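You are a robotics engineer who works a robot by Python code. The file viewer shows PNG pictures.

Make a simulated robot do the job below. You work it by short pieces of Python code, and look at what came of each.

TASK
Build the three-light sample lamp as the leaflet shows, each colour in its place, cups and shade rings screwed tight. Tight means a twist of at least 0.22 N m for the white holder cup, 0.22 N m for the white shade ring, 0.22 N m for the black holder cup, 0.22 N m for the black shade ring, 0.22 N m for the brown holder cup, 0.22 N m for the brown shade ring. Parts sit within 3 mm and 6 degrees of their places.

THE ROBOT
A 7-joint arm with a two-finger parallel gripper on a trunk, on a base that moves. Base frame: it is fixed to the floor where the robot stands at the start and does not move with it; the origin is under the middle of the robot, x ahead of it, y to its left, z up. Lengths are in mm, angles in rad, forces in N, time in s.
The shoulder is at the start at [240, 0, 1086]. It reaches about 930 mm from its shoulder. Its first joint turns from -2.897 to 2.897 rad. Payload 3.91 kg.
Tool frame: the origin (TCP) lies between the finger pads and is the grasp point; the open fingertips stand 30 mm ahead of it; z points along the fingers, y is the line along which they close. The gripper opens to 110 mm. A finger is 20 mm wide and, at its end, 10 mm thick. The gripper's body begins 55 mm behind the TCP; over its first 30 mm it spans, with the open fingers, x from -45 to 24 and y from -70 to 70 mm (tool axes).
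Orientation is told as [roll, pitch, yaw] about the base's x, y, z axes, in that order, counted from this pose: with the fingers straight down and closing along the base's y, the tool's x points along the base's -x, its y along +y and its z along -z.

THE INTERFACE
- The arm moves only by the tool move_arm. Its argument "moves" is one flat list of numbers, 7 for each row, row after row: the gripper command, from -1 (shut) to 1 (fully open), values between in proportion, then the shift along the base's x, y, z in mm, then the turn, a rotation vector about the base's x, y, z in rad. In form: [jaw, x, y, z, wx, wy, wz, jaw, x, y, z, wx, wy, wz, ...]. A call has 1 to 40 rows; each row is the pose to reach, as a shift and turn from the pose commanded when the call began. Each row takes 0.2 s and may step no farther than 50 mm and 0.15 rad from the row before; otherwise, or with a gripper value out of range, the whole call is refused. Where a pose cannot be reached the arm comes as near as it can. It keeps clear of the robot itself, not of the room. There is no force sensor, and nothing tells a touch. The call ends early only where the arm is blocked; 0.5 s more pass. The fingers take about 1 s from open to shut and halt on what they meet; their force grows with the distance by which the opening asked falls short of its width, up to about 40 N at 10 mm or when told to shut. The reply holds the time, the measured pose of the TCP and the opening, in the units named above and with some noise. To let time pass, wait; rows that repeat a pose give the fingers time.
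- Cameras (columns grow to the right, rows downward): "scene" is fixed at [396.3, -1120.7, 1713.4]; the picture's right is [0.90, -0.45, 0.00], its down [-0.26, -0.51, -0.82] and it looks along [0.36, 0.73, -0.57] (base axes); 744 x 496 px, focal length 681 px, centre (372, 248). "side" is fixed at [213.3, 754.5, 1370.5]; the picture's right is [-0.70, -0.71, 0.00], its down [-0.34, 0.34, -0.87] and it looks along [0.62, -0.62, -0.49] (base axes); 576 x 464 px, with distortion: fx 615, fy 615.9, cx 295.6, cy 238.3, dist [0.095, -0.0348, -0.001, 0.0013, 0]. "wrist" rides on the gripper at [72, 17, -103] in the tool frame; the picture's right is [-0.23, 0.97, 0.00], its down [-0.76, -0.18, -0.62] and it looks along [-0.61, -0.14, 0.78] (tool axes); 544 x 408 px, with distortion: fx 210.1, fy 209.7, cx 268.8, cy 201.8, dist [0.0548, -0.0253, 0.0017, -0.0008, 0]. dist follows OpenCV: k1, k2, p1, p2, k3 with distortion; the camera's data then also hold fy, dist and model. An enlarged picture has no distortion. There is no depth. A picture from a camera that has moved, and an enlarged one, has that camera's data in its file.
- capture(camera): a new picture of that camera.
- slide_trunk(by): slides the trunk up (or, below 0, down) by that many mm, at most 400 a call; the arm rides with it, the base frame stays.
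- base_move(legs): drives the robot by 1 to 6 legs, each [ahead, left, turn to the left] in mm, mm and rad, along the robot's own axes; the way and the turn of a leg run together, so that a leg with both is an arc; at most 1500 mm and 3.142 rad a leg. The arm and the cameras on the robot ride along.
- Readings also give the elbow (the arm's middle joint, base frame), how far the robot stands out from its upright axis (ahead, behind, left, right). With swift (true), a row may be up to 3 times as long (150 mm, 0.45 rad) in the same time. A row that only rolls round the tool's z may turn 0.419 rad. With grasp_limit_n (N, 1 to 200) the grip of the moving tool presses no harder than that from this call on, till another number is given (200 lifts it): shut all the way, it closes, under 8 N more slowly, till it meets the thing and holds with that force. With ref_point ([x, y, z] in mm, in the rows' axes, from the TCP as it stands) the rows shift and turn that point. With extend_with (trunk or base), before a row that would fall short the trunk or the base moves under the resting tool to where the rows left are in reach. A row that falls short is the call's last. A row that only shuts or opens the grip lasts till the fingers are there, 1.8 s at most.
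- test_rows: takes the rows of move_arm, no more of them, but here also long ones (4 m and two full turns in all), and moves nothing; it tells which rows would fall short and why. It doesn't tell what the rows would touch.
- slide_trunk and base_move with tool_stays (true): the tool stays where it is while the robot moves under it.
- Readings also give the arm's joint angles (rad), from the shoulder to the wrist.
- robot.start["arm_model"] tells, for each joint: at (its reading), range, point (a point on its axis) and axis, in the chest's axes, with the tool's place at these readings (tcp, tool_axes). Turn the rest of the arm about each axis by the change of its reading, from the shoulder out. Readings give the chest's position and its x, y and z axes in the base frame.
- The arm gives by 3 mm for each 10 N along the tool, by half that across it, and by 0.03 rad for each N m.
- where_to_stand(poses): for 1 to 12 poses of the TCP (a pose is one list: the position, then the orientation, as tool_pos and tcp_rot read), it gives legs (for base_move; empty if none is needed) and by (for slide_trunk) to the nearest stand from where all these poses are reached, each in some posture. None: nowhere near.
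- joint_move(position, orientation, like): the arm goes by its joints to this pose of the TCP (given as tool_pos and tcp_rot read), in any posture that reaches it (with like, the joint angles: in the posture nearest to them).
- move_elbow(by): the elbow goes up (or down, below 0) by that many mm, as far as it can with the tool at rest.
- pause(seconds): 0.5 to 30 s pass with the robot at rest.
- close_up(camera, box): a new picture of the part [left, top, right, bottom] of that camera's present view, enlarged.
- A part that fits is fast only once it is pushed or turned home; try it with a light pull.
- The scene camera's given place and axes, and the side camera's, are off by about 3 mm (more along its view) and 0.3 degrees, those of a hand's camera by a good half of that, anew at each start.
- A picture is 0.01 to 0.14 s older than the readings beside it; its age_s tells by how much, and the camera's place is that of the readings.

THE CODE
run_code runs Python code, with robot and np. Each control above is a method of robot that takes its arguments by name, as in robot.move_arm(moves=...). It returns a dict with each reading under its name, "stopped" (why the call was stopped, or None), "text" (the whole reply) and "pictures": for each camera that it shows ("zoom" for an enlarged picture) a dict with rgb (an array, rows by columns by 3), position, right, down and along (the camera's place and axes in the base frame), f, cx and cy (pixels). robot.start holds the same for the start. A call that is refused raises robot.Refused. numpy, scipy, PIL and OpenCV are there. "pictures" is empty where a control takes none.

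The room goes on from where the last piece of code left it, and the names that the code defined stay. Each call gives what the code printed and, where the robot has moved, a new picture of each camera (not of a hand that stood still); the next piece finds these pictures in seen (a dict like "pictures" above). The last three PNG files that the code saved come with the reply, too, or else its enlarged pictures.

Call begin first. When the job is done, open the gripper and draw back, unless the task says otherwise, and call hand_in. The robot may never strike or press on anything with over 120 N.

Request:
begin()

```text
The code runs in /workdir/runs/start0.
clock: 0.0
tool_pos: [439.9, 230.3, 1106.8]
tcp_rot: [0.002, 0.0, -0.001]
width: 109.9
joint angles: [-1.93, 1.669, 0.906, 2.231, 1.045, 2.011, 2.688]
elbow: [139.5, 345.7, 1142.8]
trunk travel left (down, up): [-601.0, 81.0]
robot x, y, heading: [-0.8, -1.3, -0.003]
stands out: [490.0, 340.0, 416.0, 340.0]
chest position: [140.3, -0.2, 1087.2]
chest axes: [[1.0, 0.0, 0.0], [0.0, 1.0, 0.0], [0.0, 0.0, 1.0]]
at 0 s; pictures: scene, wrist, side
```

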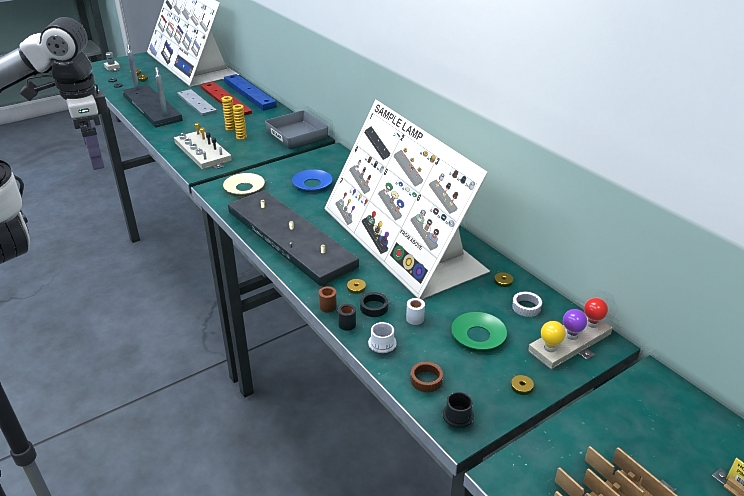

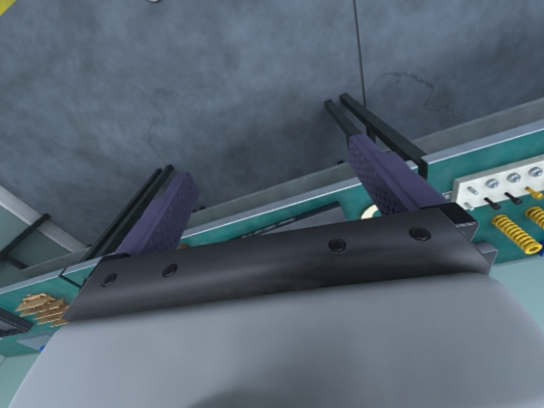

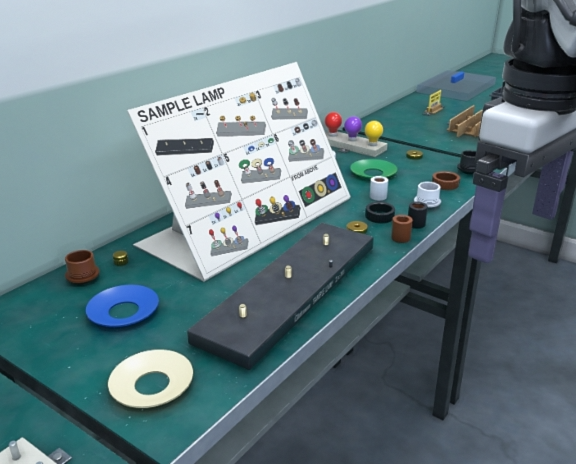

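```python
print(robot.start.keys())
print(robot.start['arm_model'])
for k,v in robot.start['pictures'].items():
    print(k,{a:b for a,b in v.items() if a!='rgb'})
r=robot.close_up(camera='side',box=[120,55,360,285])
r=robot.close_up(camera='scene',box=[320,90,500,300])
print(r['text'])
print({a:b for a,b in r['pictures']['zoom'].items() if a!='rgb'}, r['pictures']['zoom']['rgb'].shape)
```

```text
dict_keys(['stopped', 'text', 'clock', 'tool_pos', 'tcp_rot', 'width', 'joint angles', 'elbow', 'trunk travel left (down, up)', 'robot x, y, heading', 'stands out', 'chest position', 'chest axes', 'pictures', 'arm_model'])
{'at': [-1.93033, 1.66906, 0.90548, 2.23053, 1.04528, 2.00992, 2.68711], 'range': [[-2.86234, 2.86234], [-1.15192, 2.16421], [-2.56563, 2.56563], [0.03491, 2.56563], [-2.86234, 2.86234], [-2.00713, 2.00713], [-3.00197, 3.00197]], 'point': [[100.0, 0.0, 100.0], [100.0, 0.0, 0.0], [62.2, 100.6, 10.6], [0.7, 343.1, 57.0], [101.0, 328.1, 122.0], [300.1, 231.0, 226.1], [300.1, 231.0, 156.1]], 'axis': [[0.0, 0.0, -1.0], [0.936, 0.3519, 0.0], [-0.3502, 0.9315, 0.098], [0.5507, 0.2894, -0.7829], [0.8133, -0.3969, 0.4254], [0.4385, 0.8987, 0.0], [0.0002, -0.0001, -1.0]], 'slides': [False, False, False, False, False, False, False], 'tcp': [300.1, 231.0, 21.1], 'tool_axes': [[-1.0, -0.0005, -0.0002], [-0.0005, 1.0, -0.0001], [0.0002, -0.0001, -1.0]]}
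scene {'position': array([  396.3, -1120.7,  1713.4]), 'right': array([ 0.8955, -0.445 ,  0.    ]), 'down': array([-0.2551, -0.5133, -0.8194]), 'along': array([ 0.3647,  0.7338, -0.5732]), 'f': 681.4, 'cx': 372.0, 'cy': 248.0, 'age_s': 0.039}
wrist {'position': array([ 367.7,  247.4, 1209.8]), 'right': array([ 2.264e-01,  9.741e-01, -1.000e-04]), 'down': array([ 0.7615, -0.177 ,  0.6237]), 'along': array([ 0.6074, -0.1413, -0.7817]), 'f': 210.1, 'cx': 268.8, 'cy': 201.8, 'fy': 209.7, 'dist': array([ 0.0548, -0.0253,  0.0017, -0.0008,  0.    ]), 'model': 'radial', 'age_s': 0.038}
side {'position': array([ 213.3,  754.5, 1370.5]), 'right': array([-0.7049, -0.7093,  0.    ]), 'down': array([-0.3449,  0.3428, -0.8738]), 'along': array([ 0.6198, -0.6159, -0.4863]), 'f': 615.0, 'cx': 295.6, 'cy': 238.3, 'fy': 615.9, 'dist': array([ 0.095 , -0.0348, -0.001 ,  0.0013,  0.    ]), 'model': 'radial', 'age_s': 0.042}
2.36 times; it has an f, cx and cy of its own
{'position': array([  396.3, -1120.7,  1713.4]), 'right': array([ 0.8955, -0.445 ,  0.    ]), 'down': array([-0.2551, -0.5133, -0.8194]), 'along': array([ 0.3647,  0.7338, -0.5732]), 'f': 1609.3, 'cx': 282.2, 'cy': 373.2, 'age_s': 0.039} (496, 744, 3)
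at 0 s; pictures: 002_zoom.png, 003_zoom.png
```

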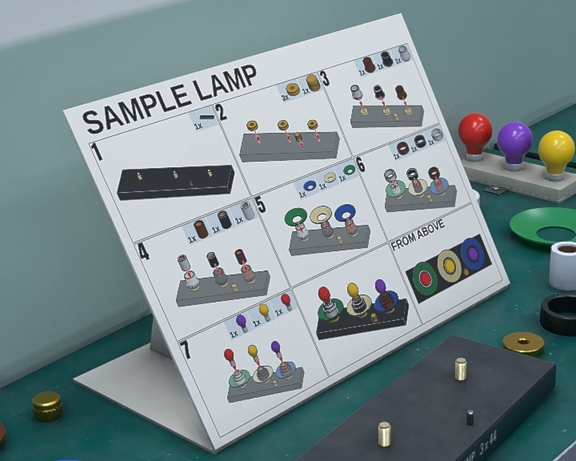

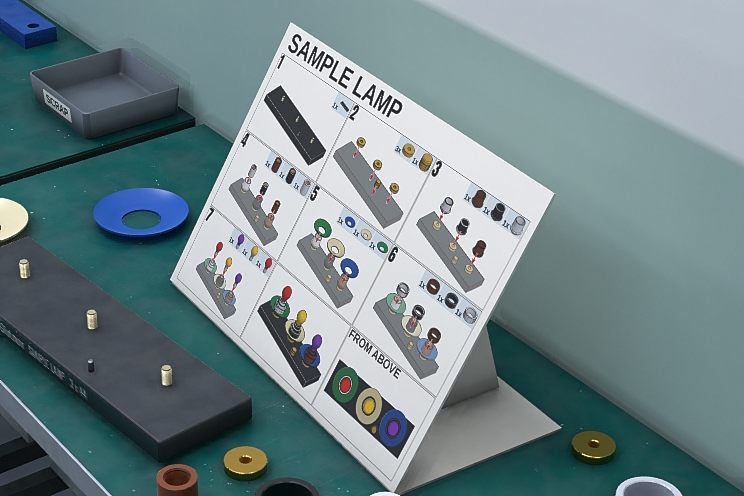

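```python
from PIL import Image
import cv2
def zoom(cam,box,name=None):
    r=robot.close_up(camera=cam,box=[int(b) for b in box])
    p=r['pictures']['zoom']
    if name: Image.fromarray(p['rgb']).save(name)
    return p
zoom('side',[135,95,225,168],'a.png')
zoom('side',[205,75,305,155],'b.png')
zoom('side',[155,140,255,220],'c.png')
```

```text
at 0 s; pictures: a.png, b.png, c.png
```

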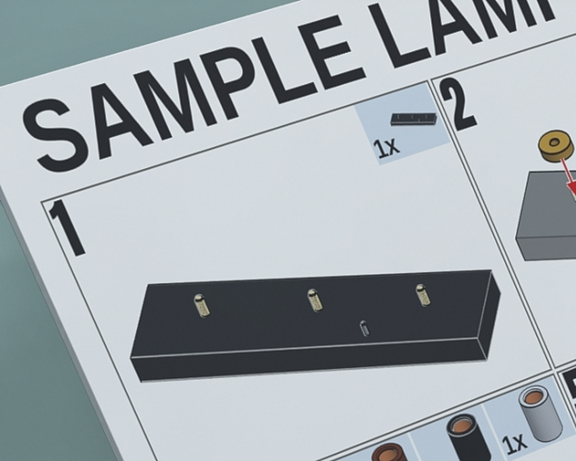

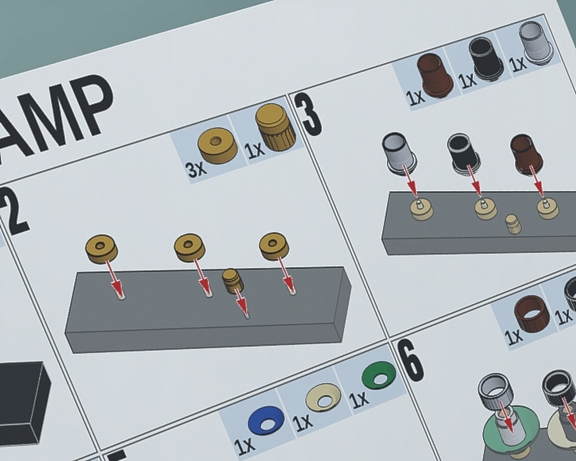

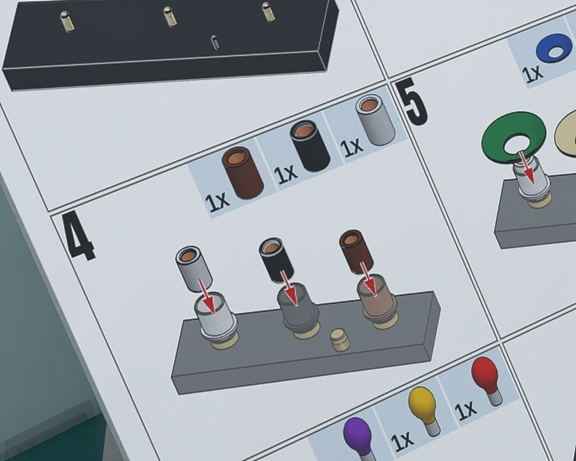

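```python
zoom('side',[230,115,330,195],'a.png')
zoom('side',[180,190,280,270],'b.png')
zoom('side',[245,160,345,240],'c.png')
```

```text
at 0 s; pictures: a.png, b.png, c.png
```

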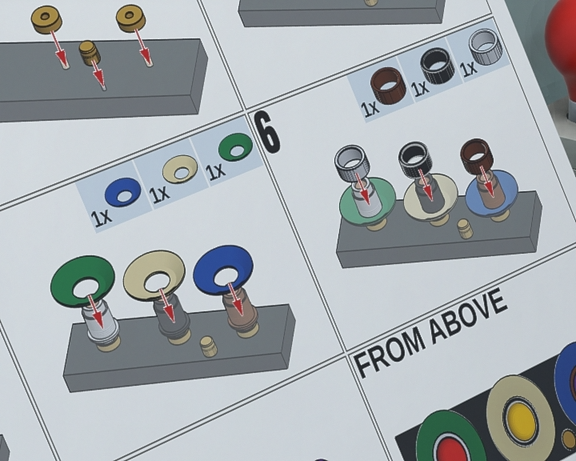

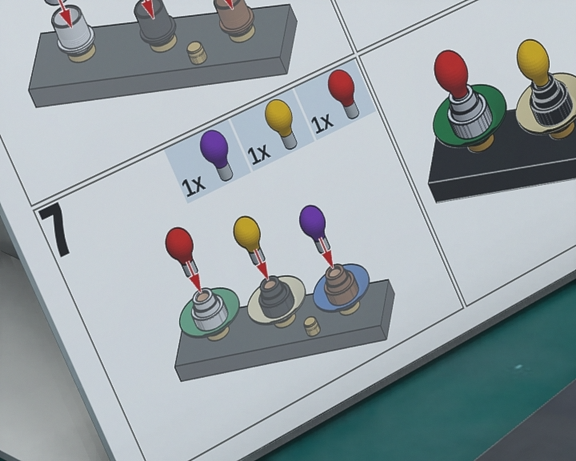

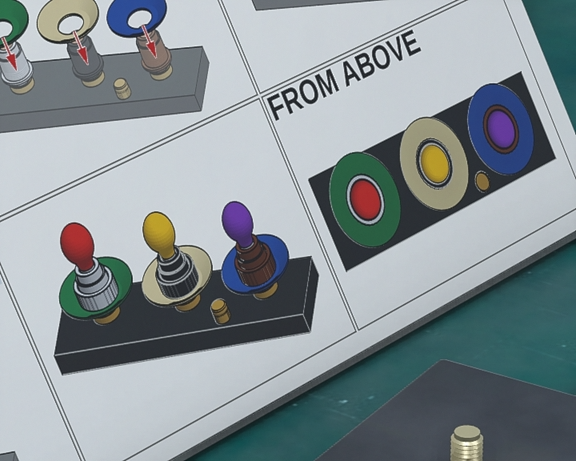

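```python
zoom('scene',[305,265,445,360],'a.png')
zoom('scene',[395,340,555,445],'b.png')
zoom('scene',[440,260,630,380],'c.png')
```

```text
at 0 s; pictures: a.png, b.png, c.png
```

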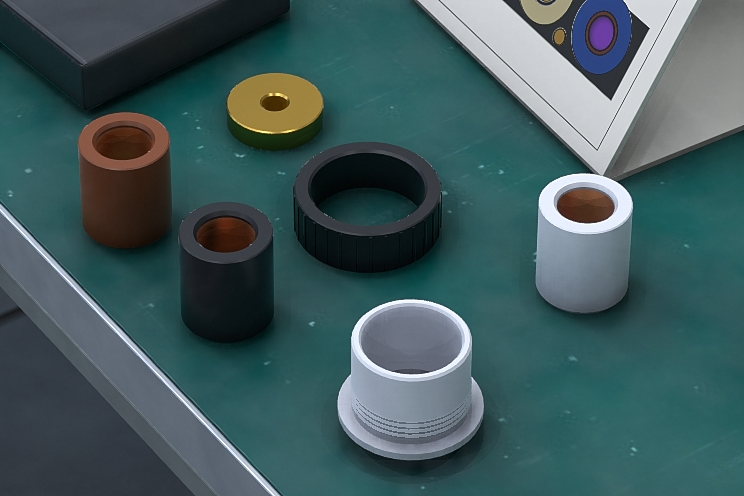

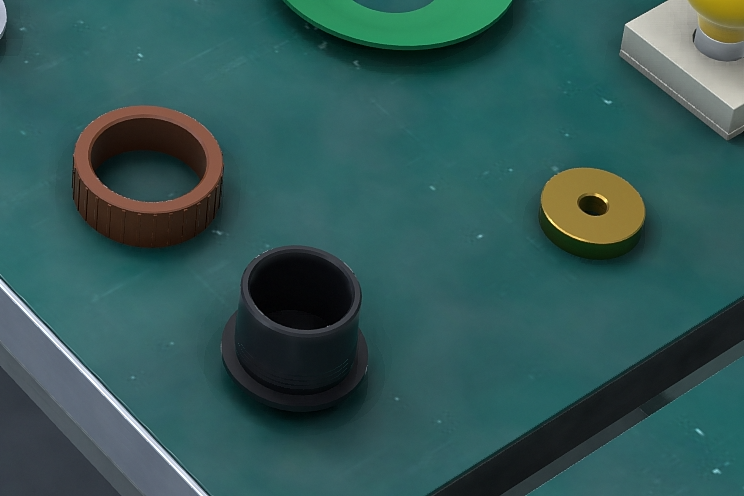

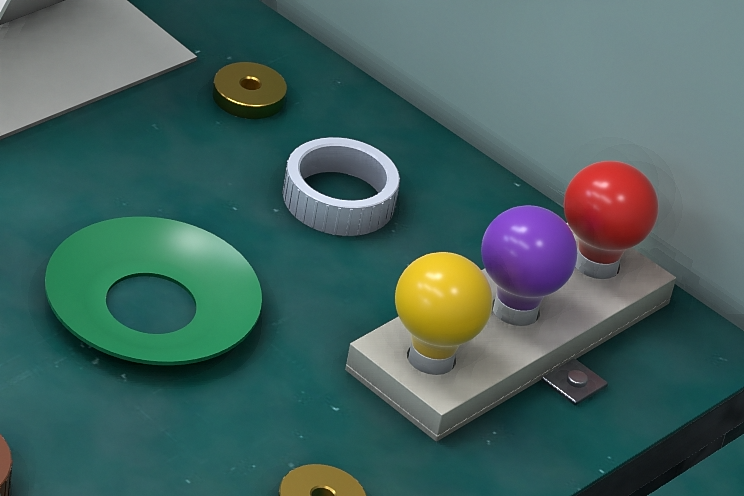

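```python
zoom('side',[50,230,170,335],'a.png')
zoom('side',[220,220,360,335],'b.png')
zoom('side',[340,140,480,255],'c.png')
```

```text
at 0 s; pictures: a.png, b.png, c.png
```

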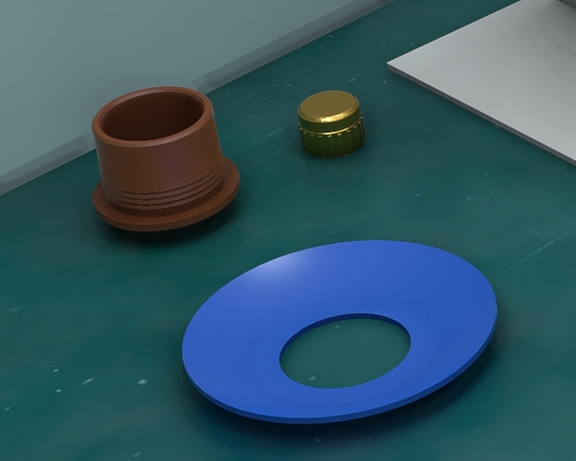

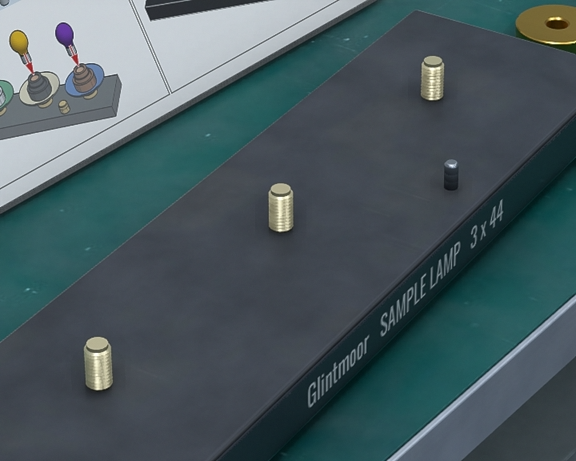

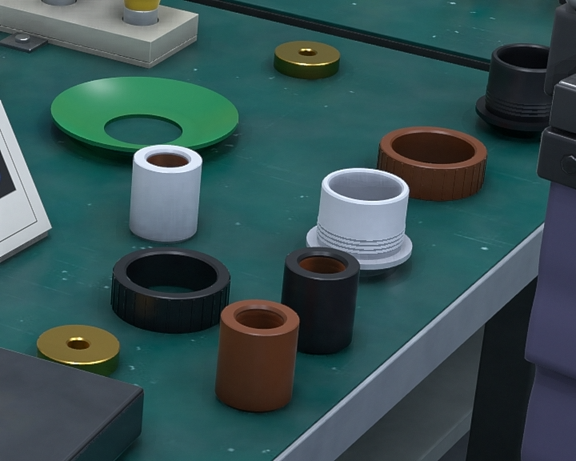

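```python
import numpy as np, cv2, time
from PIL import Image
from scipy.spatial.transform import Rotation as Rot
from scipy.optimize import least_squares
np.set_printoptions(precision=2,suppress=True,linewidth=160)
def Kd(p):
    K=np.array([[p['f'],0,p['cx']],[0,p.get('fy',p['f']),p['cy']],[0,0,1.]])
    d=np.array(p.get('dist',np.zeros(5)),float)
    return K,d
def camR(p):
    R=np.array([p['right'],p['down'],p['along']],float)
    U,_,Vt=np.linalg.svd(R); return U@Vt
def ray(p,u,v):
    K,d=Kd(p)
    x=cv2.undistortPointsIter(np.array([[[u,v]]],float),K,d,None,None,(3,50,1e-9))[0,0]
    r=camR(p).T@np.array([x[0],x[1],1.]); return np.array(p['position'],float), r/np.linalg.norm(r)
def proj(p,X):
    X=np.atleast_2d(np.array(X,float)); K,d=Kd(p)
    c=(X-p['position'])@camR(p).T
    x=c[:,0]/c[:,2]; y=c[:,1]/c[:,2]; r2=x*x+y*y
    k=1+d[0]*r2+d[1]*r2**2+d[4]*r2**3
    xd=x*k+2*d[2]*x*y+d[3]*(r2+2*x*x); yd=y*k+d[2]*(r2+2*y*y)+2*d[3]*x*y
    return np.stack([K[0,0]*xd+K[0,2],K[1,1]*yd+K[1,2]],1)
def onz(p,u,v,z):
    o,r=ray(p,u,v); return o+r*(z-o[2])/r[2]
def tri(obs):
    A=np.zeros((3,3));b=np.zeros(3);rs=[]
    for p,u,v in obs:
        o,r=ray(p,u,v);M=np.eye(3)-np.outer(r,r);A+=M;b+=M@o;rs.append((o,M))
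    X=np.linalg.solve(A,b)
    return X,[round(float(np.linalg.norm(M@(X-o))),2) for o,M in rs]
S=robot.start['pictures']['scene']; D=robot.start['pictures']['side']
s1=zoom('scene',[305,265,445,360]); s2=zoom('scene',[395,340,555,445]); s3=zoom('scene',[440,260,630,380])
d1=zoom('side',[50,230,170,335]); d2=zoom('side',[220,220,360,335]); d3=zoom('side',[340,140,480,255])
s4=zoom('scene',[220,160,370,290],'a.png')
print('washerA',tri([(s1,275,102),(d3,78,344)]))
print('brown sock',tri([(s1,124,140),(d3,259,317)]))
print('black sock',tri([(s1,226,232),(d3,322,263)]))
print('white sock',tri([(s1,586,202),(d3,167,158)]))
print('black ring',tri([(s1,367,188),(d3,170,273)]))
print('white cup',tri([(s1,411,340),(d3,365,185)]))
print('brown ring',tri([(s2,148,159),(d3,432,147)]))
print('washerB',tri([(s2,593,204),(d3,307,53)]))
for k in ['S','D']: print({a:b for a,b in globals()[k].items() if a!='rgb'})
print({a:b for a,b in s1.items() if a!='rgb'})
print({a:b for a,b in d1.items() if a!='rgb'})
```

```text
washerA (array([878.7 , -73.85, 810.98]), [0.83, 0.83])
brown sock (array([ 798.52, -106.42,  843.05]), [0.71, 0.71])
black sock (array([ 811.21, -174.38,  842.94]), [0.54, 0.54])
white sock (array([ 941.98, -219.62,  843.34]), [0.16, 0.16])
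black ring (array([ 883.16, -150.16,  820.53]), [0.25, 0.25])
white cup (array([ 845.74, -261.18,  845.09]), [0.14, 0.14])
brown ring (array([ 877.3 , -376.49,  821.12]), [0.5, 0.5])
washerB (array([1024.65, -465.9 ,  811.44]), [0.5, 0.5])
{'position': array([  396.3, -1120.7,  1713.4]), 'right': array([ 0.9 , -0.45,  0.  ]), 'down': array([-0.26, -0.51, -0.82]), 'along': array([ 0.36,  0.73, -0.57]), 'f': 681.4, 'cx': 372.0, 'cy': 248.0, 'age_s': 0.039}
{'position': array([ 213.3,  754.5, 1370.5]), 'right': array([-0.7 , -0.71,  0.  ]), 'down': array([-0.34,  0.34, -0.87]), 'along': array([ 0.62, -0.62, -0.49]), 'f': 615.0, 'cx': 295.6, 'cy': 238.3, 'fy': 615.9, 'dist': array([ 0.1 , -0.03, -0.  ,  0.  ,  0.  ]), 'model': 'radial', 'age_s': 0.042}
{'position': array([  396.3, -1120.7,  1713.4]), 'right': array([ 0.9 , -0.45,  0.  ]), 'down': array([-0.26, -0.51, -0.82]), 'along': array([ 0.36,  0.73, -0.57]), 'f': 3557.5, 'cx': 356.3, 'cy': -88.8, 'age_s': 0.039}
{'position': array([ 213.3,  754.5, 1370.5]), 'right': array([-0.7 , -0.71,  0.  ]), 'down': array([-0.34,  0.34, -0.87]), 'along': array([ 0.62, -0.62, -0.49]), 'f': 2715.1, 'cx': 1099.3, 'cy': 36.4, 'age_s': 0.042}
at 0 s; pictures: a.png
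```

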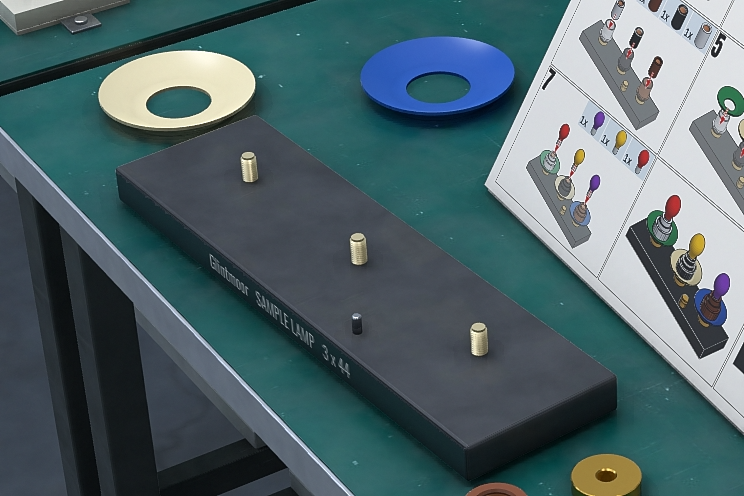

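```python
print('studL',tri([(s4,248,155),(d2,97,342)]))
print('studM',tri([(s4,358,237),(d2,280,188)]))
print('studR',tri([(s4,478,327),(d2,432,60)]))
print('pin',tri([(s4,356,315),(d2,451,163)]))
print('base corner backR',tri([(s4,616,375),(d2,416,11)]))
print('blue hole',tri([(s4,438,86),(d1,345,348)]))
for n,(u,v) in dict(FL=(117,168),BL=(256,115),FR=(465,447),BR=(616,375)).items(): print(n,onz(s4,u,v,826))
print('leaflet TL',tri([(S,376,99),(D,128,110)]),'TR',tri([(S,487,172),(D,297,63)]),'BL',tri([(S,325,208),(D,204,280)]),'BR',tri([(S,421,297),(D,350,198)]))
print('yellow',tri([(S,553,333),(D,374,130)]),'purple',tri([(S,575,321),(D,353,125)]),'red',tri([(S,595,309),(D,333,121)]))
print('cream',tri([(S,244,184),(D,152,383)]))
print('green',tri([(s3,151,302),(d3,143,129)]))
print('brown cup',onz(d1,153,114,845),'knob',onz(d1,329,105,820))
print('white ring',onz(s3,342,170,821),'washerC',onz(s3,250,82,811),'black cup',onz(s2,301,288,845))
print('table', [onz(S,u,v,801) for u,v in [(192,186),(458,465),(640,348),(335,143)]])
```

```text
studL (array([794.66, 288.13, 847.37]), [1.69, 1.69])
studM (array([823.88, 166.16, 846.98]), [1.26, 1.26])
studR (array([852.46,  44.5 , 847.06]), [0.69, 0.69])
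pin (array([795.11,  95.52, 841.04]), [1.39, 1.39])
base corner backR (array([914.4 , -11.54, 828.21]), [1.29, 1.29])
blue hole (array([965.28, 387.74, 804.5 ]), [1.94, 1.94])
FL [723.92 347.55 826.  ]
BL [828.32 372.76 826.  ]
FR [811.5  -32.01 826.  ]
BR [917.13  -7.45 826.  ]
leaflet TL (array([1093.1 ,  260.84, 1066.42]), [1.61, 1.61]) TR (array([1127.99, -157.94, 1064.88]), [0.62, 0.62]) BL (array([942.84, 249.19, 806.16]), [2.41, 2.41]) BR (array([ 981.46, -169.92,  806.43]), [3.59, 3.59])
yellow (array([1120.01, -421.6 ,  857.96]), [0.68, 0.68]) purple (array([1180.06, -412.62,  858.01]), [1.48, 1.48]) red (array([1238.66, -401.77,  857.44]), [1.33, 1.33])
cream (array([792.89, 450.82, 808.57]), [5.17, 5.17])
green (array([1031.67, -314.72,  804.26]), [0.08, 0.08])
brown cup [1092.75  385.59  845.  ] knob [1091.59  314.82  820.  ]
white ring [1167.33 -288.25  821.  ] washerC [1177.28 -193.71  811.  ] black cup [ 880.97 -477.23  845.  ]
table [array([673.18, 522.55, 801.  ]), array([ 829.95, -558.31,  801.  ]), array([1290.27, -484.63,  801.  ]), array([1121.75,  588.14,  801.  ])]
at 0 s; pictures: none, as the robot has not moved
```

```python
r=robot.capture(camera='wrist'); print(r.keys()); print(r['text'])
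np.set_printoptions(precision=4,suppress=True,linewidth=160)
for i in range(5):
    r=robot.pause(seconds=0.5); print(r['clock'],r['tool_pos'],r['tcp_rot'],r['width'],r['robot x, y, heading'],r['joint angles'])
print(r['text'])
for i in range(4):
    p=robot.capture(camera='wrist')['pictures']['wrist']; print(p['position'],p['right'],p['along'])
poses=[[795,288,850,0,0,0],[852,44,850,0,0,0],[1092,385,830,0,0,0],[1092,315,815,0,0,0],[878,-74,810,0,0,0],[793,450,810,0,0,0]]
print(robot.where_to_stand(poses=poses)['text'])
poses=[[795,288,850,0,0,0],[852,44,850,0,0,0],[1238,-402,860,0,0,0],[881,-477,830,0,0,0]]
print(robot.where_to_stand(poses=poses)['text'])
```

```text
dict_keys(['stopped', 'text', 'taken', 'pictures'])
taken
0.5 [439.9, 230.3, 1106.8] [0.002, 0.0, -0.001] 109.9 [-0.8, -1.3, -0.003] [-1.93, 1.669, 0.906, 2.231, 1.045, 2.011, 2.688]
1.0 [439.9, 230.3, 1106.8] [0.002, 0.0, -0.001] 109.9 [-0.8, -1.3, -0.003] [-1.93, 1.669, 0.906, 2.231, 1.045, 2.011, 2.688]
1.5 [439.9, 230.3, 1106.8] [0.002, 0.0, -0.001] 109.9 [-0.8, -1.3, -0.003] [-1.93, 1.669, 0.906, 2.231, 1.045, 2.011, 2.688]
2.0 [439.9, 230.3, 1106.8] [0.002, 0.0, -0.001] 109.9 [-0.8, -1.3, -0.003] [-1.93, 1.669, 0.906, 2.231, 1.045, 2.011, 2.688]
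2.5 [439.9, 230.3, 1106.8] [0.002, 0.0, -0.001] 109.9 [-0.8, -1.3, -0.003] [-1.93, 1.669, 0.906, 2.231, 1.045, 2.011, 2.688]
clock: 2.5
tool_pos: [439.9, 230.3, 1106.8]
tcp_rot: [0.002, 0.0, -0.001]
width: 109.9
joint angles: [-1.93, 1.669, 0.906, 2.231, 1.045, 2.011, 2.688]
elbow: [139.5, 345.7, 1142.8]
trunk travel left (down, up): [-601.0, 81.0]
robot x, y, heading: [-0.8, -1.3, -0.003]
stands out: [490.0, 340.0, 416.0, 340.0]
chest position: [140.3, -0.2, 1087.2]
chest axes: [[1.0, 0.0, 0.0], [0.0, 1.0, 0.0], [0.0, 0.0, 1.0]]
[ 367.7  247.4 1209.8] [ 0.2264  0.9741 -0.0001] [ 0.6074 -0.1412 -0.7817]
[ 367.7  247.4 1209.8] [ 0.2264  0.9741 -0.0001] [ 0.6074 -0.1412 -0.7817]
[ 367.7  247.4 1209.8] [ 0.2264  0.9741 -0.0001] [ 0.6074 -0.1412 -0.7817]
[ 367.7  247.4 1209.8] [ 0.2264  0.9741 -0.0001] [ 0.6074 -0.1412 -0.7817]
legs: [[300.0, 150.0, 0.0]]
by: 0.0
legs: [[450.0, -225.0, 0.0]]
by: -100.0
at 3 s; pictures: scene, wrist, side
```

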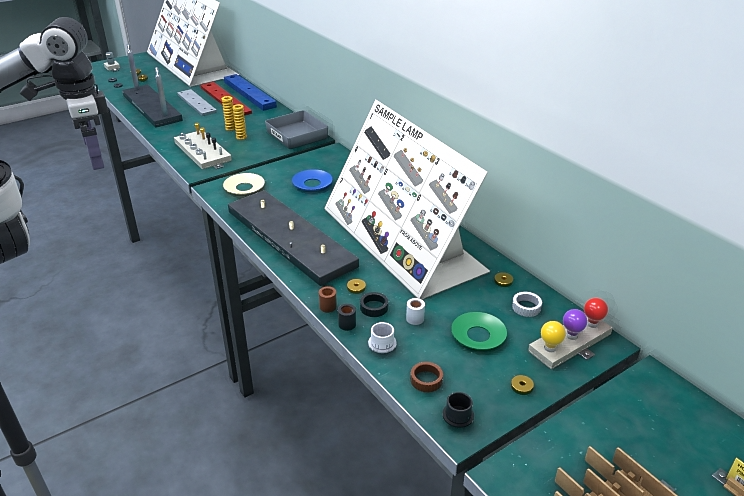

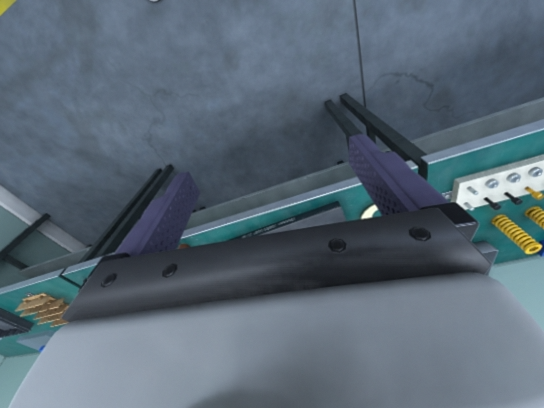

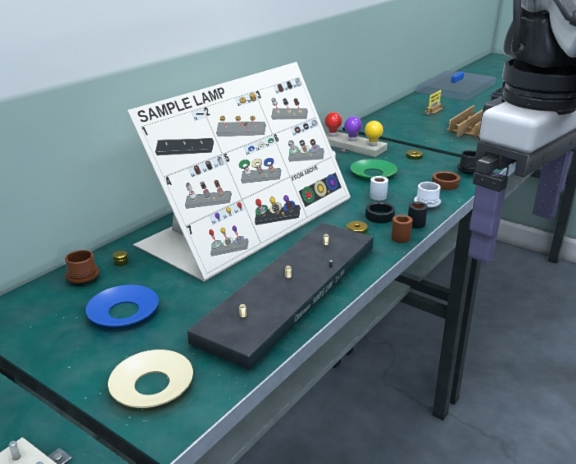

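```python
zoom('scene',[0,10,180,180],'a.png')
zoom('side',[400,0,576,270],'b.png')
zoom('scene',[560,230,744,400],'c.png')
```

```text
at 3 s; pictures: a.png, b.png, c.png
```

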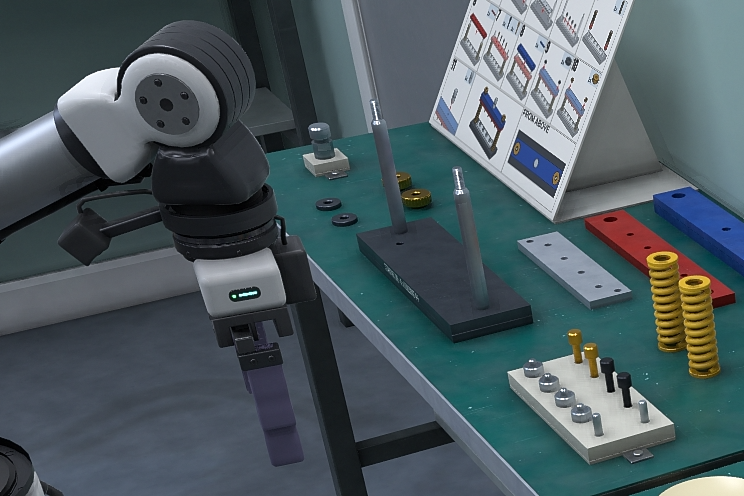

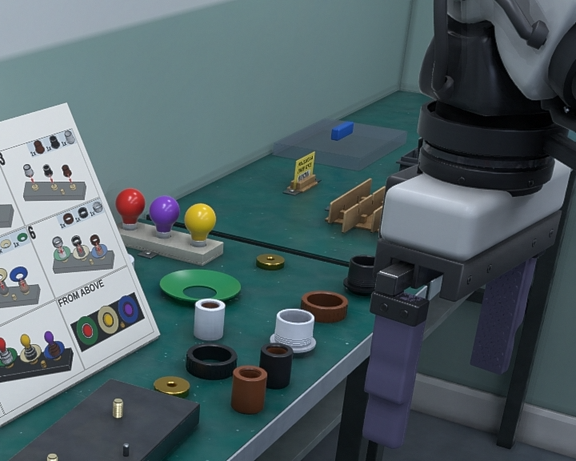

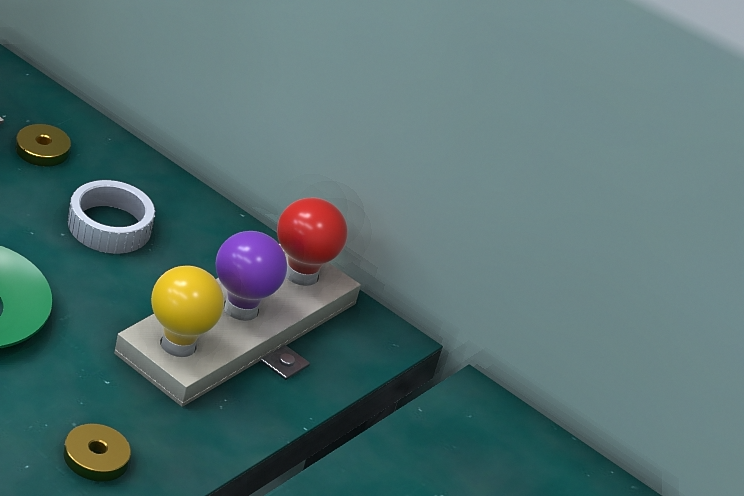

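```python
import pickle, os
R0=np.diag([-1.,1,-1])
A=0.144; Nn=np.array([np.cos(A),np.sin(A),0]); Tt=np.array([-np.sin(A),np.cos(A),0]); Z=np.array([0,0,1.])
def rpy2R(rpy): return Rot.from_euler('xyz',rpy).as_matrix()@R0
def R2rpy(R): return Rot.from_matrix(R@R0).as_euler('xyz')
def Rv(v): return Rot.from_rotvec(v).as_matrix()
def Ry(yaw): return rpy2R([0,0,yaw])
st={'jaw':1.0,'r':None}
LOG=[]
def upd(r):
    st['r']=r; st['p']=np.array(r['tool_pos'],float); st['R']=rpy2R(r['tcp_rot']); st['q']=np.array(r['joint angles']); st['w']=r['width']
    if 'wrist' in r.get('pictures',{}):
        p=r['pictures']['wrist']; LOG.append((st['p'].copy(),st['R'].copy(),np.array(p['position']),camR(p)))
    if r['stopped']: print('STOPPED:',r['stopped'])
    return r
def show(tag=''):
    r=st['r']; print(tag,'p',r['tool_pos'],'rot',r['tcp_rot'],'w',r['width'],'q',r['joint angles'],'elbow',r['elbow'])
def jaw_of(w): return float(np.clip(w/55.-1,-1,1))
def mkrows(dp,dv,jaw,step=40,rstep=0.12,hold=0):
    dp=np.array(dp,float);dv=np.array(dv,float)
    n=int(max(1,np.ceil(np.linalg.norm(dp)/step),np.ceil(np.linalg.norm(dv)/rstep)))
    rows=[[jaw,*(dp*k/n),*(dv*k/n)] for k in range(1,n+1)]
    return rows+[rows[-1]]*hold
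def send(rows,**kw):
    r=robot.move_arm(moves=[float(x) for row in rows for x in row],**kw); st['jaw']=rows[-1][0]; return upd(r)
def rel(dp=(0,0,0),dv=(0,0,0),jaw=None,step=40,rstep=0.12,hold=0,**kw):
    if jaw is None: jaw=st['jaw']
    dp=np.array(dp,float);dv=np.array(dv,float)
    n=int(max(1,np.ceil(np.linalg.norm(dp)/step),np.ceil(np.linalg.norm(dv)/rstep)))
    m=int(np.ceil(n/(40-hold)))
    for i in range(m):
        r=send(mkrows(dp/m,dv/m,jaw,step,rstep,hold if i==m-1 else 0),**kw)
        if r['stopped']: break
    return r
def test(p,R):
    dp=np.array(p)-st['p']; dv=Rot.from_matrix(R@st['R'].T).as_rotvec()
    return robot.test_rows(moves=[float(x) for x in [st['jaw'],*dp,*dv]])
def base_to(n,t,h=A,**kw):
    x,y,th=st['r']['robot x, y, heading']
    d=n*Nn+t*Tt-np.array([x,y,0]); legs=[]
    if abs(h-th)>0.02: legs.append([0,0,float(h-th)]); th=h
    legs.append([float(d[0]*np.cos(th)+d[1]*np.sin(th)),float(-d[0]*np.sin(th)+d[1]*np.cos(th)),0])
    r=upd(robot.base_move(legs=legs,**kw)); print('base',r['robot x, y, heading']); return r
upd(robot.pause(seconds=0.5))
r=base_to(220,-20); print(r['text'])
```

```text
base [222.1, 10.1, 0.147]
clock: 5.7
tool_pos: [620.7, 306.5, 1108.1]
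tcp_rot: [0.0, 0.0, 0.148]
width: 109.9
joint angles: [-1.93, 1.669, 0.906, 2.231, 1.045, 2.011, 2.688]
elbow: [308.0, 371.8, 1144.4]
trunk travel left (down, up): [-601.0, 81.0]
robot x, y, heading: [222.1, 10.1, 0.147]
stands out: [490.0, 340.0, 415.0, 340.0]
chest position: [358.1, 34.8, 1086.5]
chest axes: [[0.9892, 0.1467, -0.0003], [-0.1467, 0.9892, 0.0001], [0.0003, 0.0, 1.0]]
at 6 s; pictures: scene, wrist, side
```

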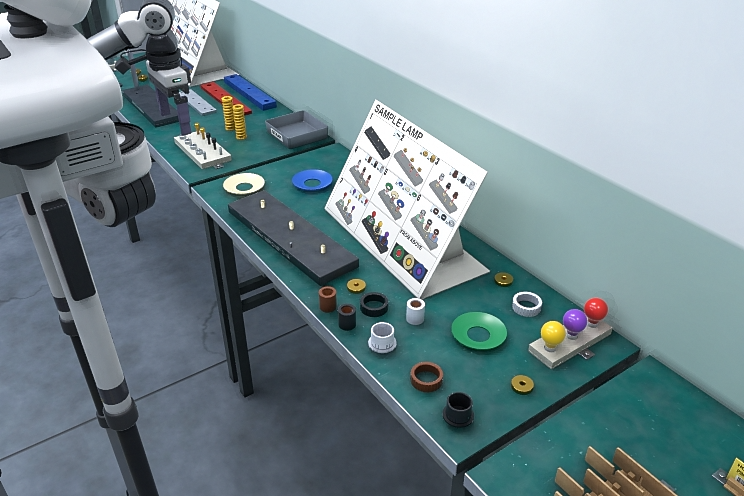

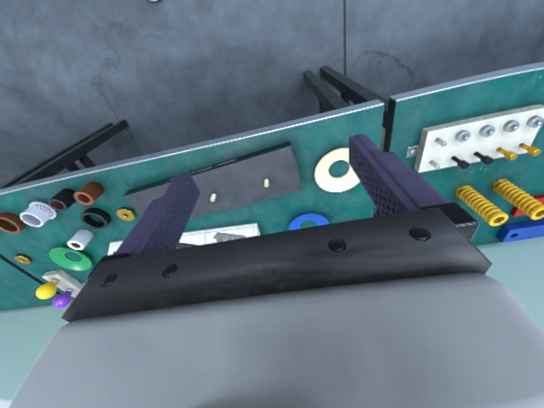

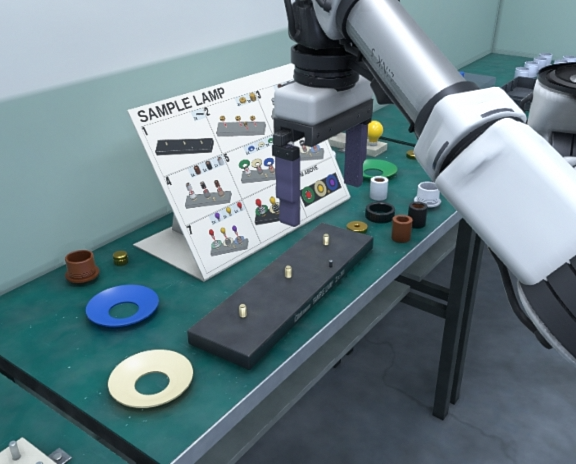

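```python
def goto(p,R=None,jaw=None,step=40,rstep=0.12,hold=0,**kw):
    dp=np.array(p,float)-st['p']
    dv=np.zeros(3) if R is None else Rot.from_matrix(R@st['R'].T).as_rotvec()
    return rel(dp,dv,jaw,step,rstep,hold,**kw)
print(test([824,166,960],Ry(0.144))['text'])
r=goto([800,200,1050],Ry(0.144)); show()
r=goto([824,166,940],Ry(0.144)); show(); print(r['text'])
```

```text
every row is in reach
 p [800.1, 199.6, 1049.2] rot [0.002, 0.002, 0.148] w 109.9 q [-1.417, 1.908, 1.269, 2.129, 1.126, 1.635, 2.363] elbow [494.2, 383.4, 1216.8]
 p [826.4, 165.2, 939.8] rot [0.001, -0.003, 0.142] w 109.9 q [-1.278, 1.805, 1.522, 2.196, 1.354, 1.473, 2.234] elbow [542.4, 389.7, 1171.0]
clock: 8.5
tool_pos: [826.4, 165.2, 939.8]
tcp_rot: [0.001, -0.003, 0.142]
width: 109.9
joint angles: [-1.278, 1.805, 1.522, 2.196, 1.354, 1.473, 2.234]
elbow: [542.4, 389.7, 1171.0]
joints allow a turn about the tool's z of: [0.698, -2.443]
trunk travel left (down, up): [-601.0, 81.0]
robot x, y, heading: [222.6, 10.1, 0.147]
stands out: [672.0, 340.0, 398.0, 340.0]
chest position: [358.4, 34.1, 1087.2]
chest axes: [[0.9892, 0.1468, 0.0003], [-0.1468, 0.9892, 0.0], [-0.0003, 0.0, 1.0]]
at 8 s; pictures: scene, wrist, side
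```

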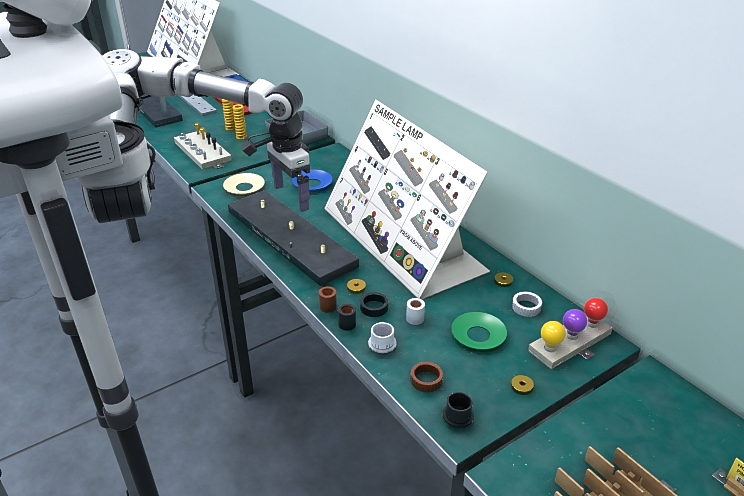

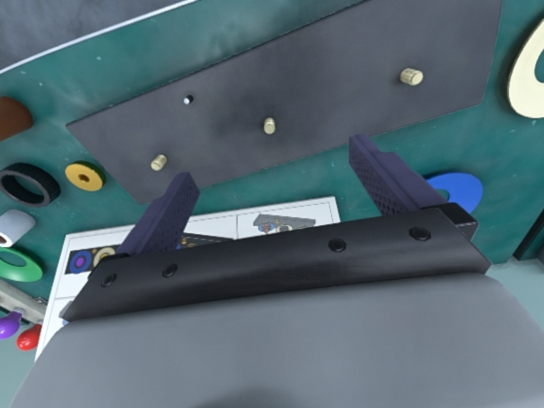

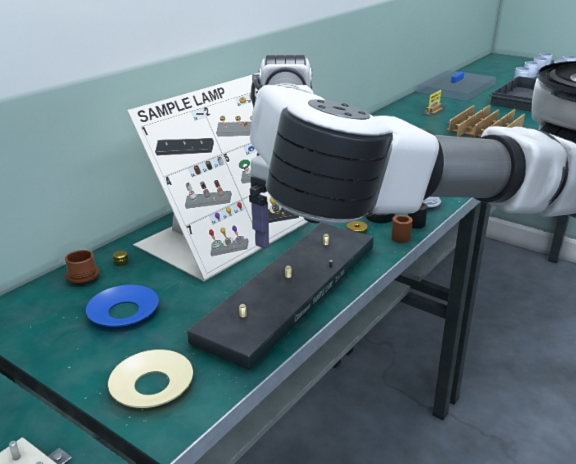

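```python
SZ={'wrist':(544,408),'scene':(744,496),'side':(576,464)}
def cam_now(cam):
    if cam=='scene': return S
    if cam=='side': return D
    return robot.capture(camera='wrist')['pictures']['wrist']
def zoom_at(cam,X,half=None,mag=None,name=None,p=None):
    p=p or cam_now(cam); W,H=SZ[cam]
    u,v=proj(p,X)[0]
    if mag is None:
        dist=(np.array(X)-p['position'])@p['along']; mag=min(6,H/2/(half*p['f']/dist))
    hw,hh=W/2/mag,H/2/mag
    u=np.clip(u,hw,W-hw); v=np.clip(v,hh,H-hh)
    return zoom(cam,[round(u-hw),round(v-hh),round(u+hw),round(v+hh)],name)
STUD={'L':np.array([794.7,288.1,847.]),'M':np.array([823.9,166.2,847.]),'R':np.array([852.5,44.5,847.]),'P':np.array([795.1,95.5,841.])}
r=goto([824,166,895],Ry(0.144)); show()
p=cam_now('wrist')
z=zoom_at('wrist',STUD['M'],mag=6,name='a.png',p=p); print({a:b for a,b in z.items() if a!='rgb'}, proj(z,STUD['M']))
z=zoom_at('wrist',STUD['P'],mag=6,name='b.png',p=p); print(proj(z,STUD['P']))
z=zoom_at('wrist',STUD['L'],mag=6,name='c.png',p=p); print(proj(z,STUD['L']))
```

```text
p [822.3, 165.9, 895.7] rot [0.001, -0.001, 0.142] w 109.9 q [-1.272, 1.754, 1.625, 2.218, 1.456, 1.417, 2.215] elbow [545.0, 391.3, 1151.6]
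{'position': array([748.7, 170.9, 998.5]), 'right': array([0.0882, 0.9961, 0.0005]), 'down': array([ 0.7785, -0.0692,  0.6239]), 'along': array([ 0.6215, -0.0546, -0.7815]), 'f': 1258.6, 'cx': 255.7, 'cy': 472.4, 'age_s': 0.03} [[269.952  201.0826]]
[[270.0505 206.1329]]
[[268.6461 206.7445]]
at 9 s; pictures: scene, wrist, side, a.png, b.png, c.png
```

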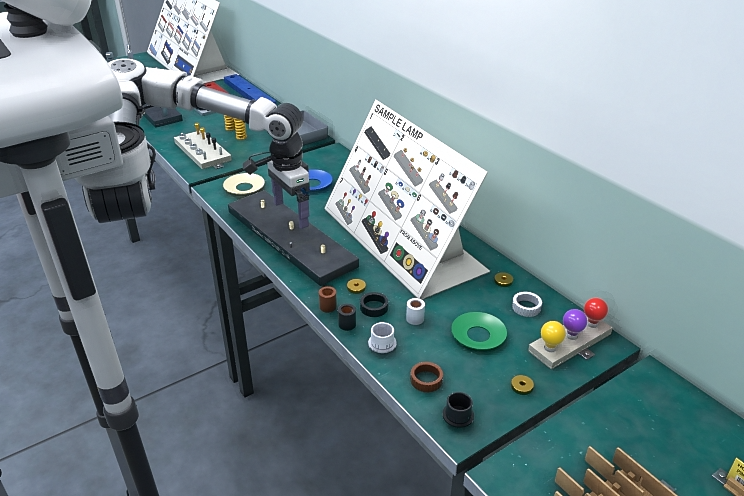

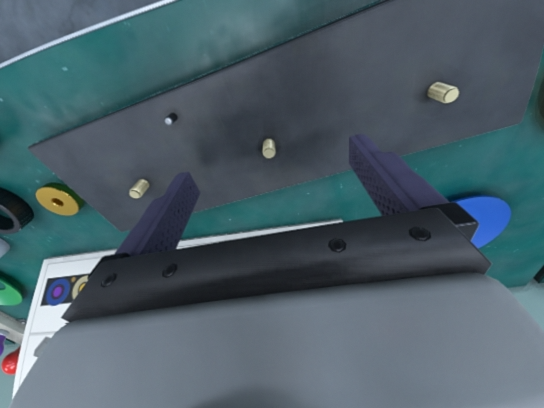

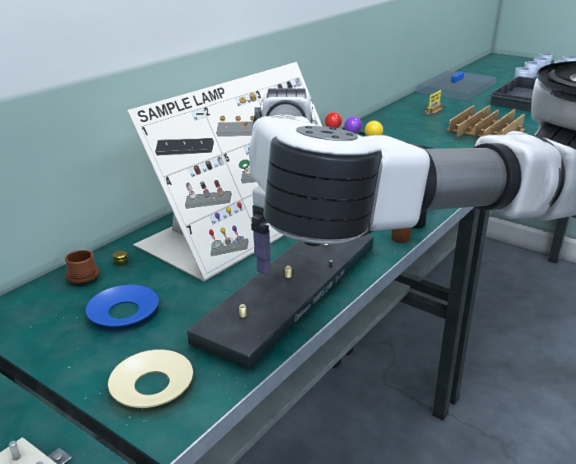

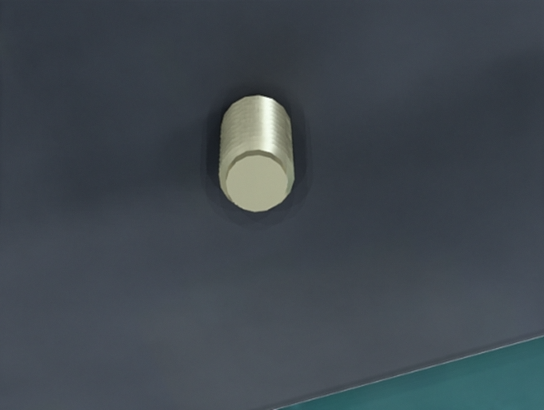

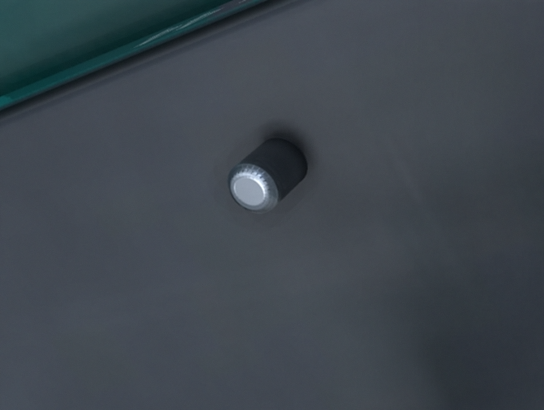

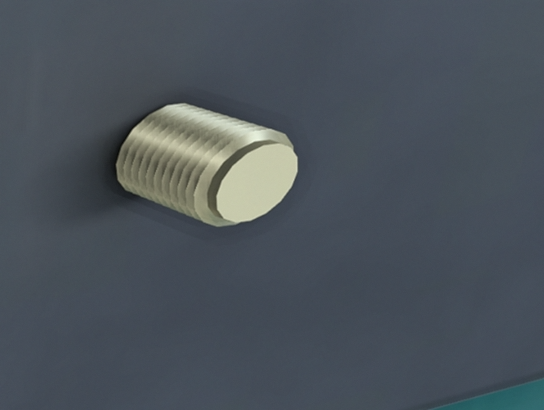

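```python
FEAT=dict(STUD); FEAT['WA']=np.array([878.7,-73.9,811.])
CAL=[]
def collect(feat=FEAT):
    p=cam_now('wrist'); d={'p':p,'tp':st['p'].copy(),'tR':st['R'].copy(),'q':st['q'].copy(),'z':{}}
    for k,X in feat.items():
        c=(X-p['position'])@camR(p).T
        if c[2]<30: continue
        u,v=proj(p,X)[0]
        if 25<u<520 and 20<v<250 and np.hypot(c[0],c[1])/c[2]<1.4:
            d['z'][k]=zoom_at('wrist',X,mag=6,p=p)
    CAL.append(d); return d
collect()
rel(dv=[0,0,-0.55]); show(); collect()
for i in range(7):
    r=rel(dv=[0,0,0.8],rstep=0.3); show(); collect()
    if r['stopped']: break
print(r['text'])
```

```text
p [823.0, 165.8, 895.2] rot [-0.002, -0.002, -0.406] w 109.9 q [-1.276, 1.731, 1.613, 2.218, 1.466, 1.44, 2.763] elbow [543.8, 394.7, 1140.4]
 p [822.8, 166.1, 895.0] rot [-0.005, 0.004, 0.394] w 109.9 q [-1.276, 1.766, 1.632, 2.215, 1.443, 1.403, 1.972] elbow [545.0, 393.2, 1155.1]
 p [822.6, 165.8, 895.0] rot [0.0, -0.004, 1.197] w 109.9 q [-1.271, 1.815, 1.655, 2.22, 1.428, 1.36, 1.168] elbow [545.6, 387.9, 1171.7]
 p [822.8, 165.7, 894.9] rot [0.0, -0.003, 1.993] w 109.9 q [-1.264, 1.866, 1.682, 2.218, 1.398, 1.311, 0.379] elbow [549.7, 384.4, 1187.7]
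 p [822.9, 165.7, 894.7] rot [0.001, -0.001, 2.792] w 109.9 q [-1.262, 1.874, 1.686, 2.218, 1.391, 1.3, -0.417] elbow [547.8, 383.0, 1187.1]
 p [822.7, 166.0, 895.9] rot [-0.001, -0.002, -2.691] w 109.9 q [-1.264, 1.866, 1.677, 2.217, 1.393, 1.312, -1.218] elbow [547.9, 385.0, 1187.9]
 p [822.4, 166.1, 895.4] rot [-0.001, 0.001, -1.886] w 109.9 q [-1.26, 1.89, 1.691, 2.217, 1.379, 1.288, -2.016] elbow [546.7, 382.7, 1195.2]
 p [823.5, 168.9, 895.9] rot [-0.002, -0.001, -1.085] w 109.9 q [-1.262, 1.895, 1.695, 2.217, 1.375, 1.281, -2.815] elbow [546.0, 382.1, 1197.6]
clock: 18.3
tool_pos: [823.5, 168.9, 895.9]
tcp_rot: [-0.002, -0.001, -1.085]
width: 109.9
joint angles: [-1.262, 1.895, 1.695, 2.217, 1.375, 1.281, -2.815]
elbow: [546.0, 382.1, 1197.6]
joints allow a turn about the tool's z of: [5.76, -0.175]
trunk travel left (down, up): [-601.0, 81.0]
robot x, y, heading: [219.8, 12.6, 0.147]
stands out: [688.0, 340.0, 393.0, 340.0]
chest position: [358.2, 34.0, 1085.2]
chest axes: [[0.9892, 0.1467, -0.0001], [-0.1467, 0.9892, -0.0001], [0.0001, 0.0001, 1.0]]
at 18 s; pictures: scene, wrist, side, 093_zoom.png, 096_zoom.png, 097_zoom.png
```

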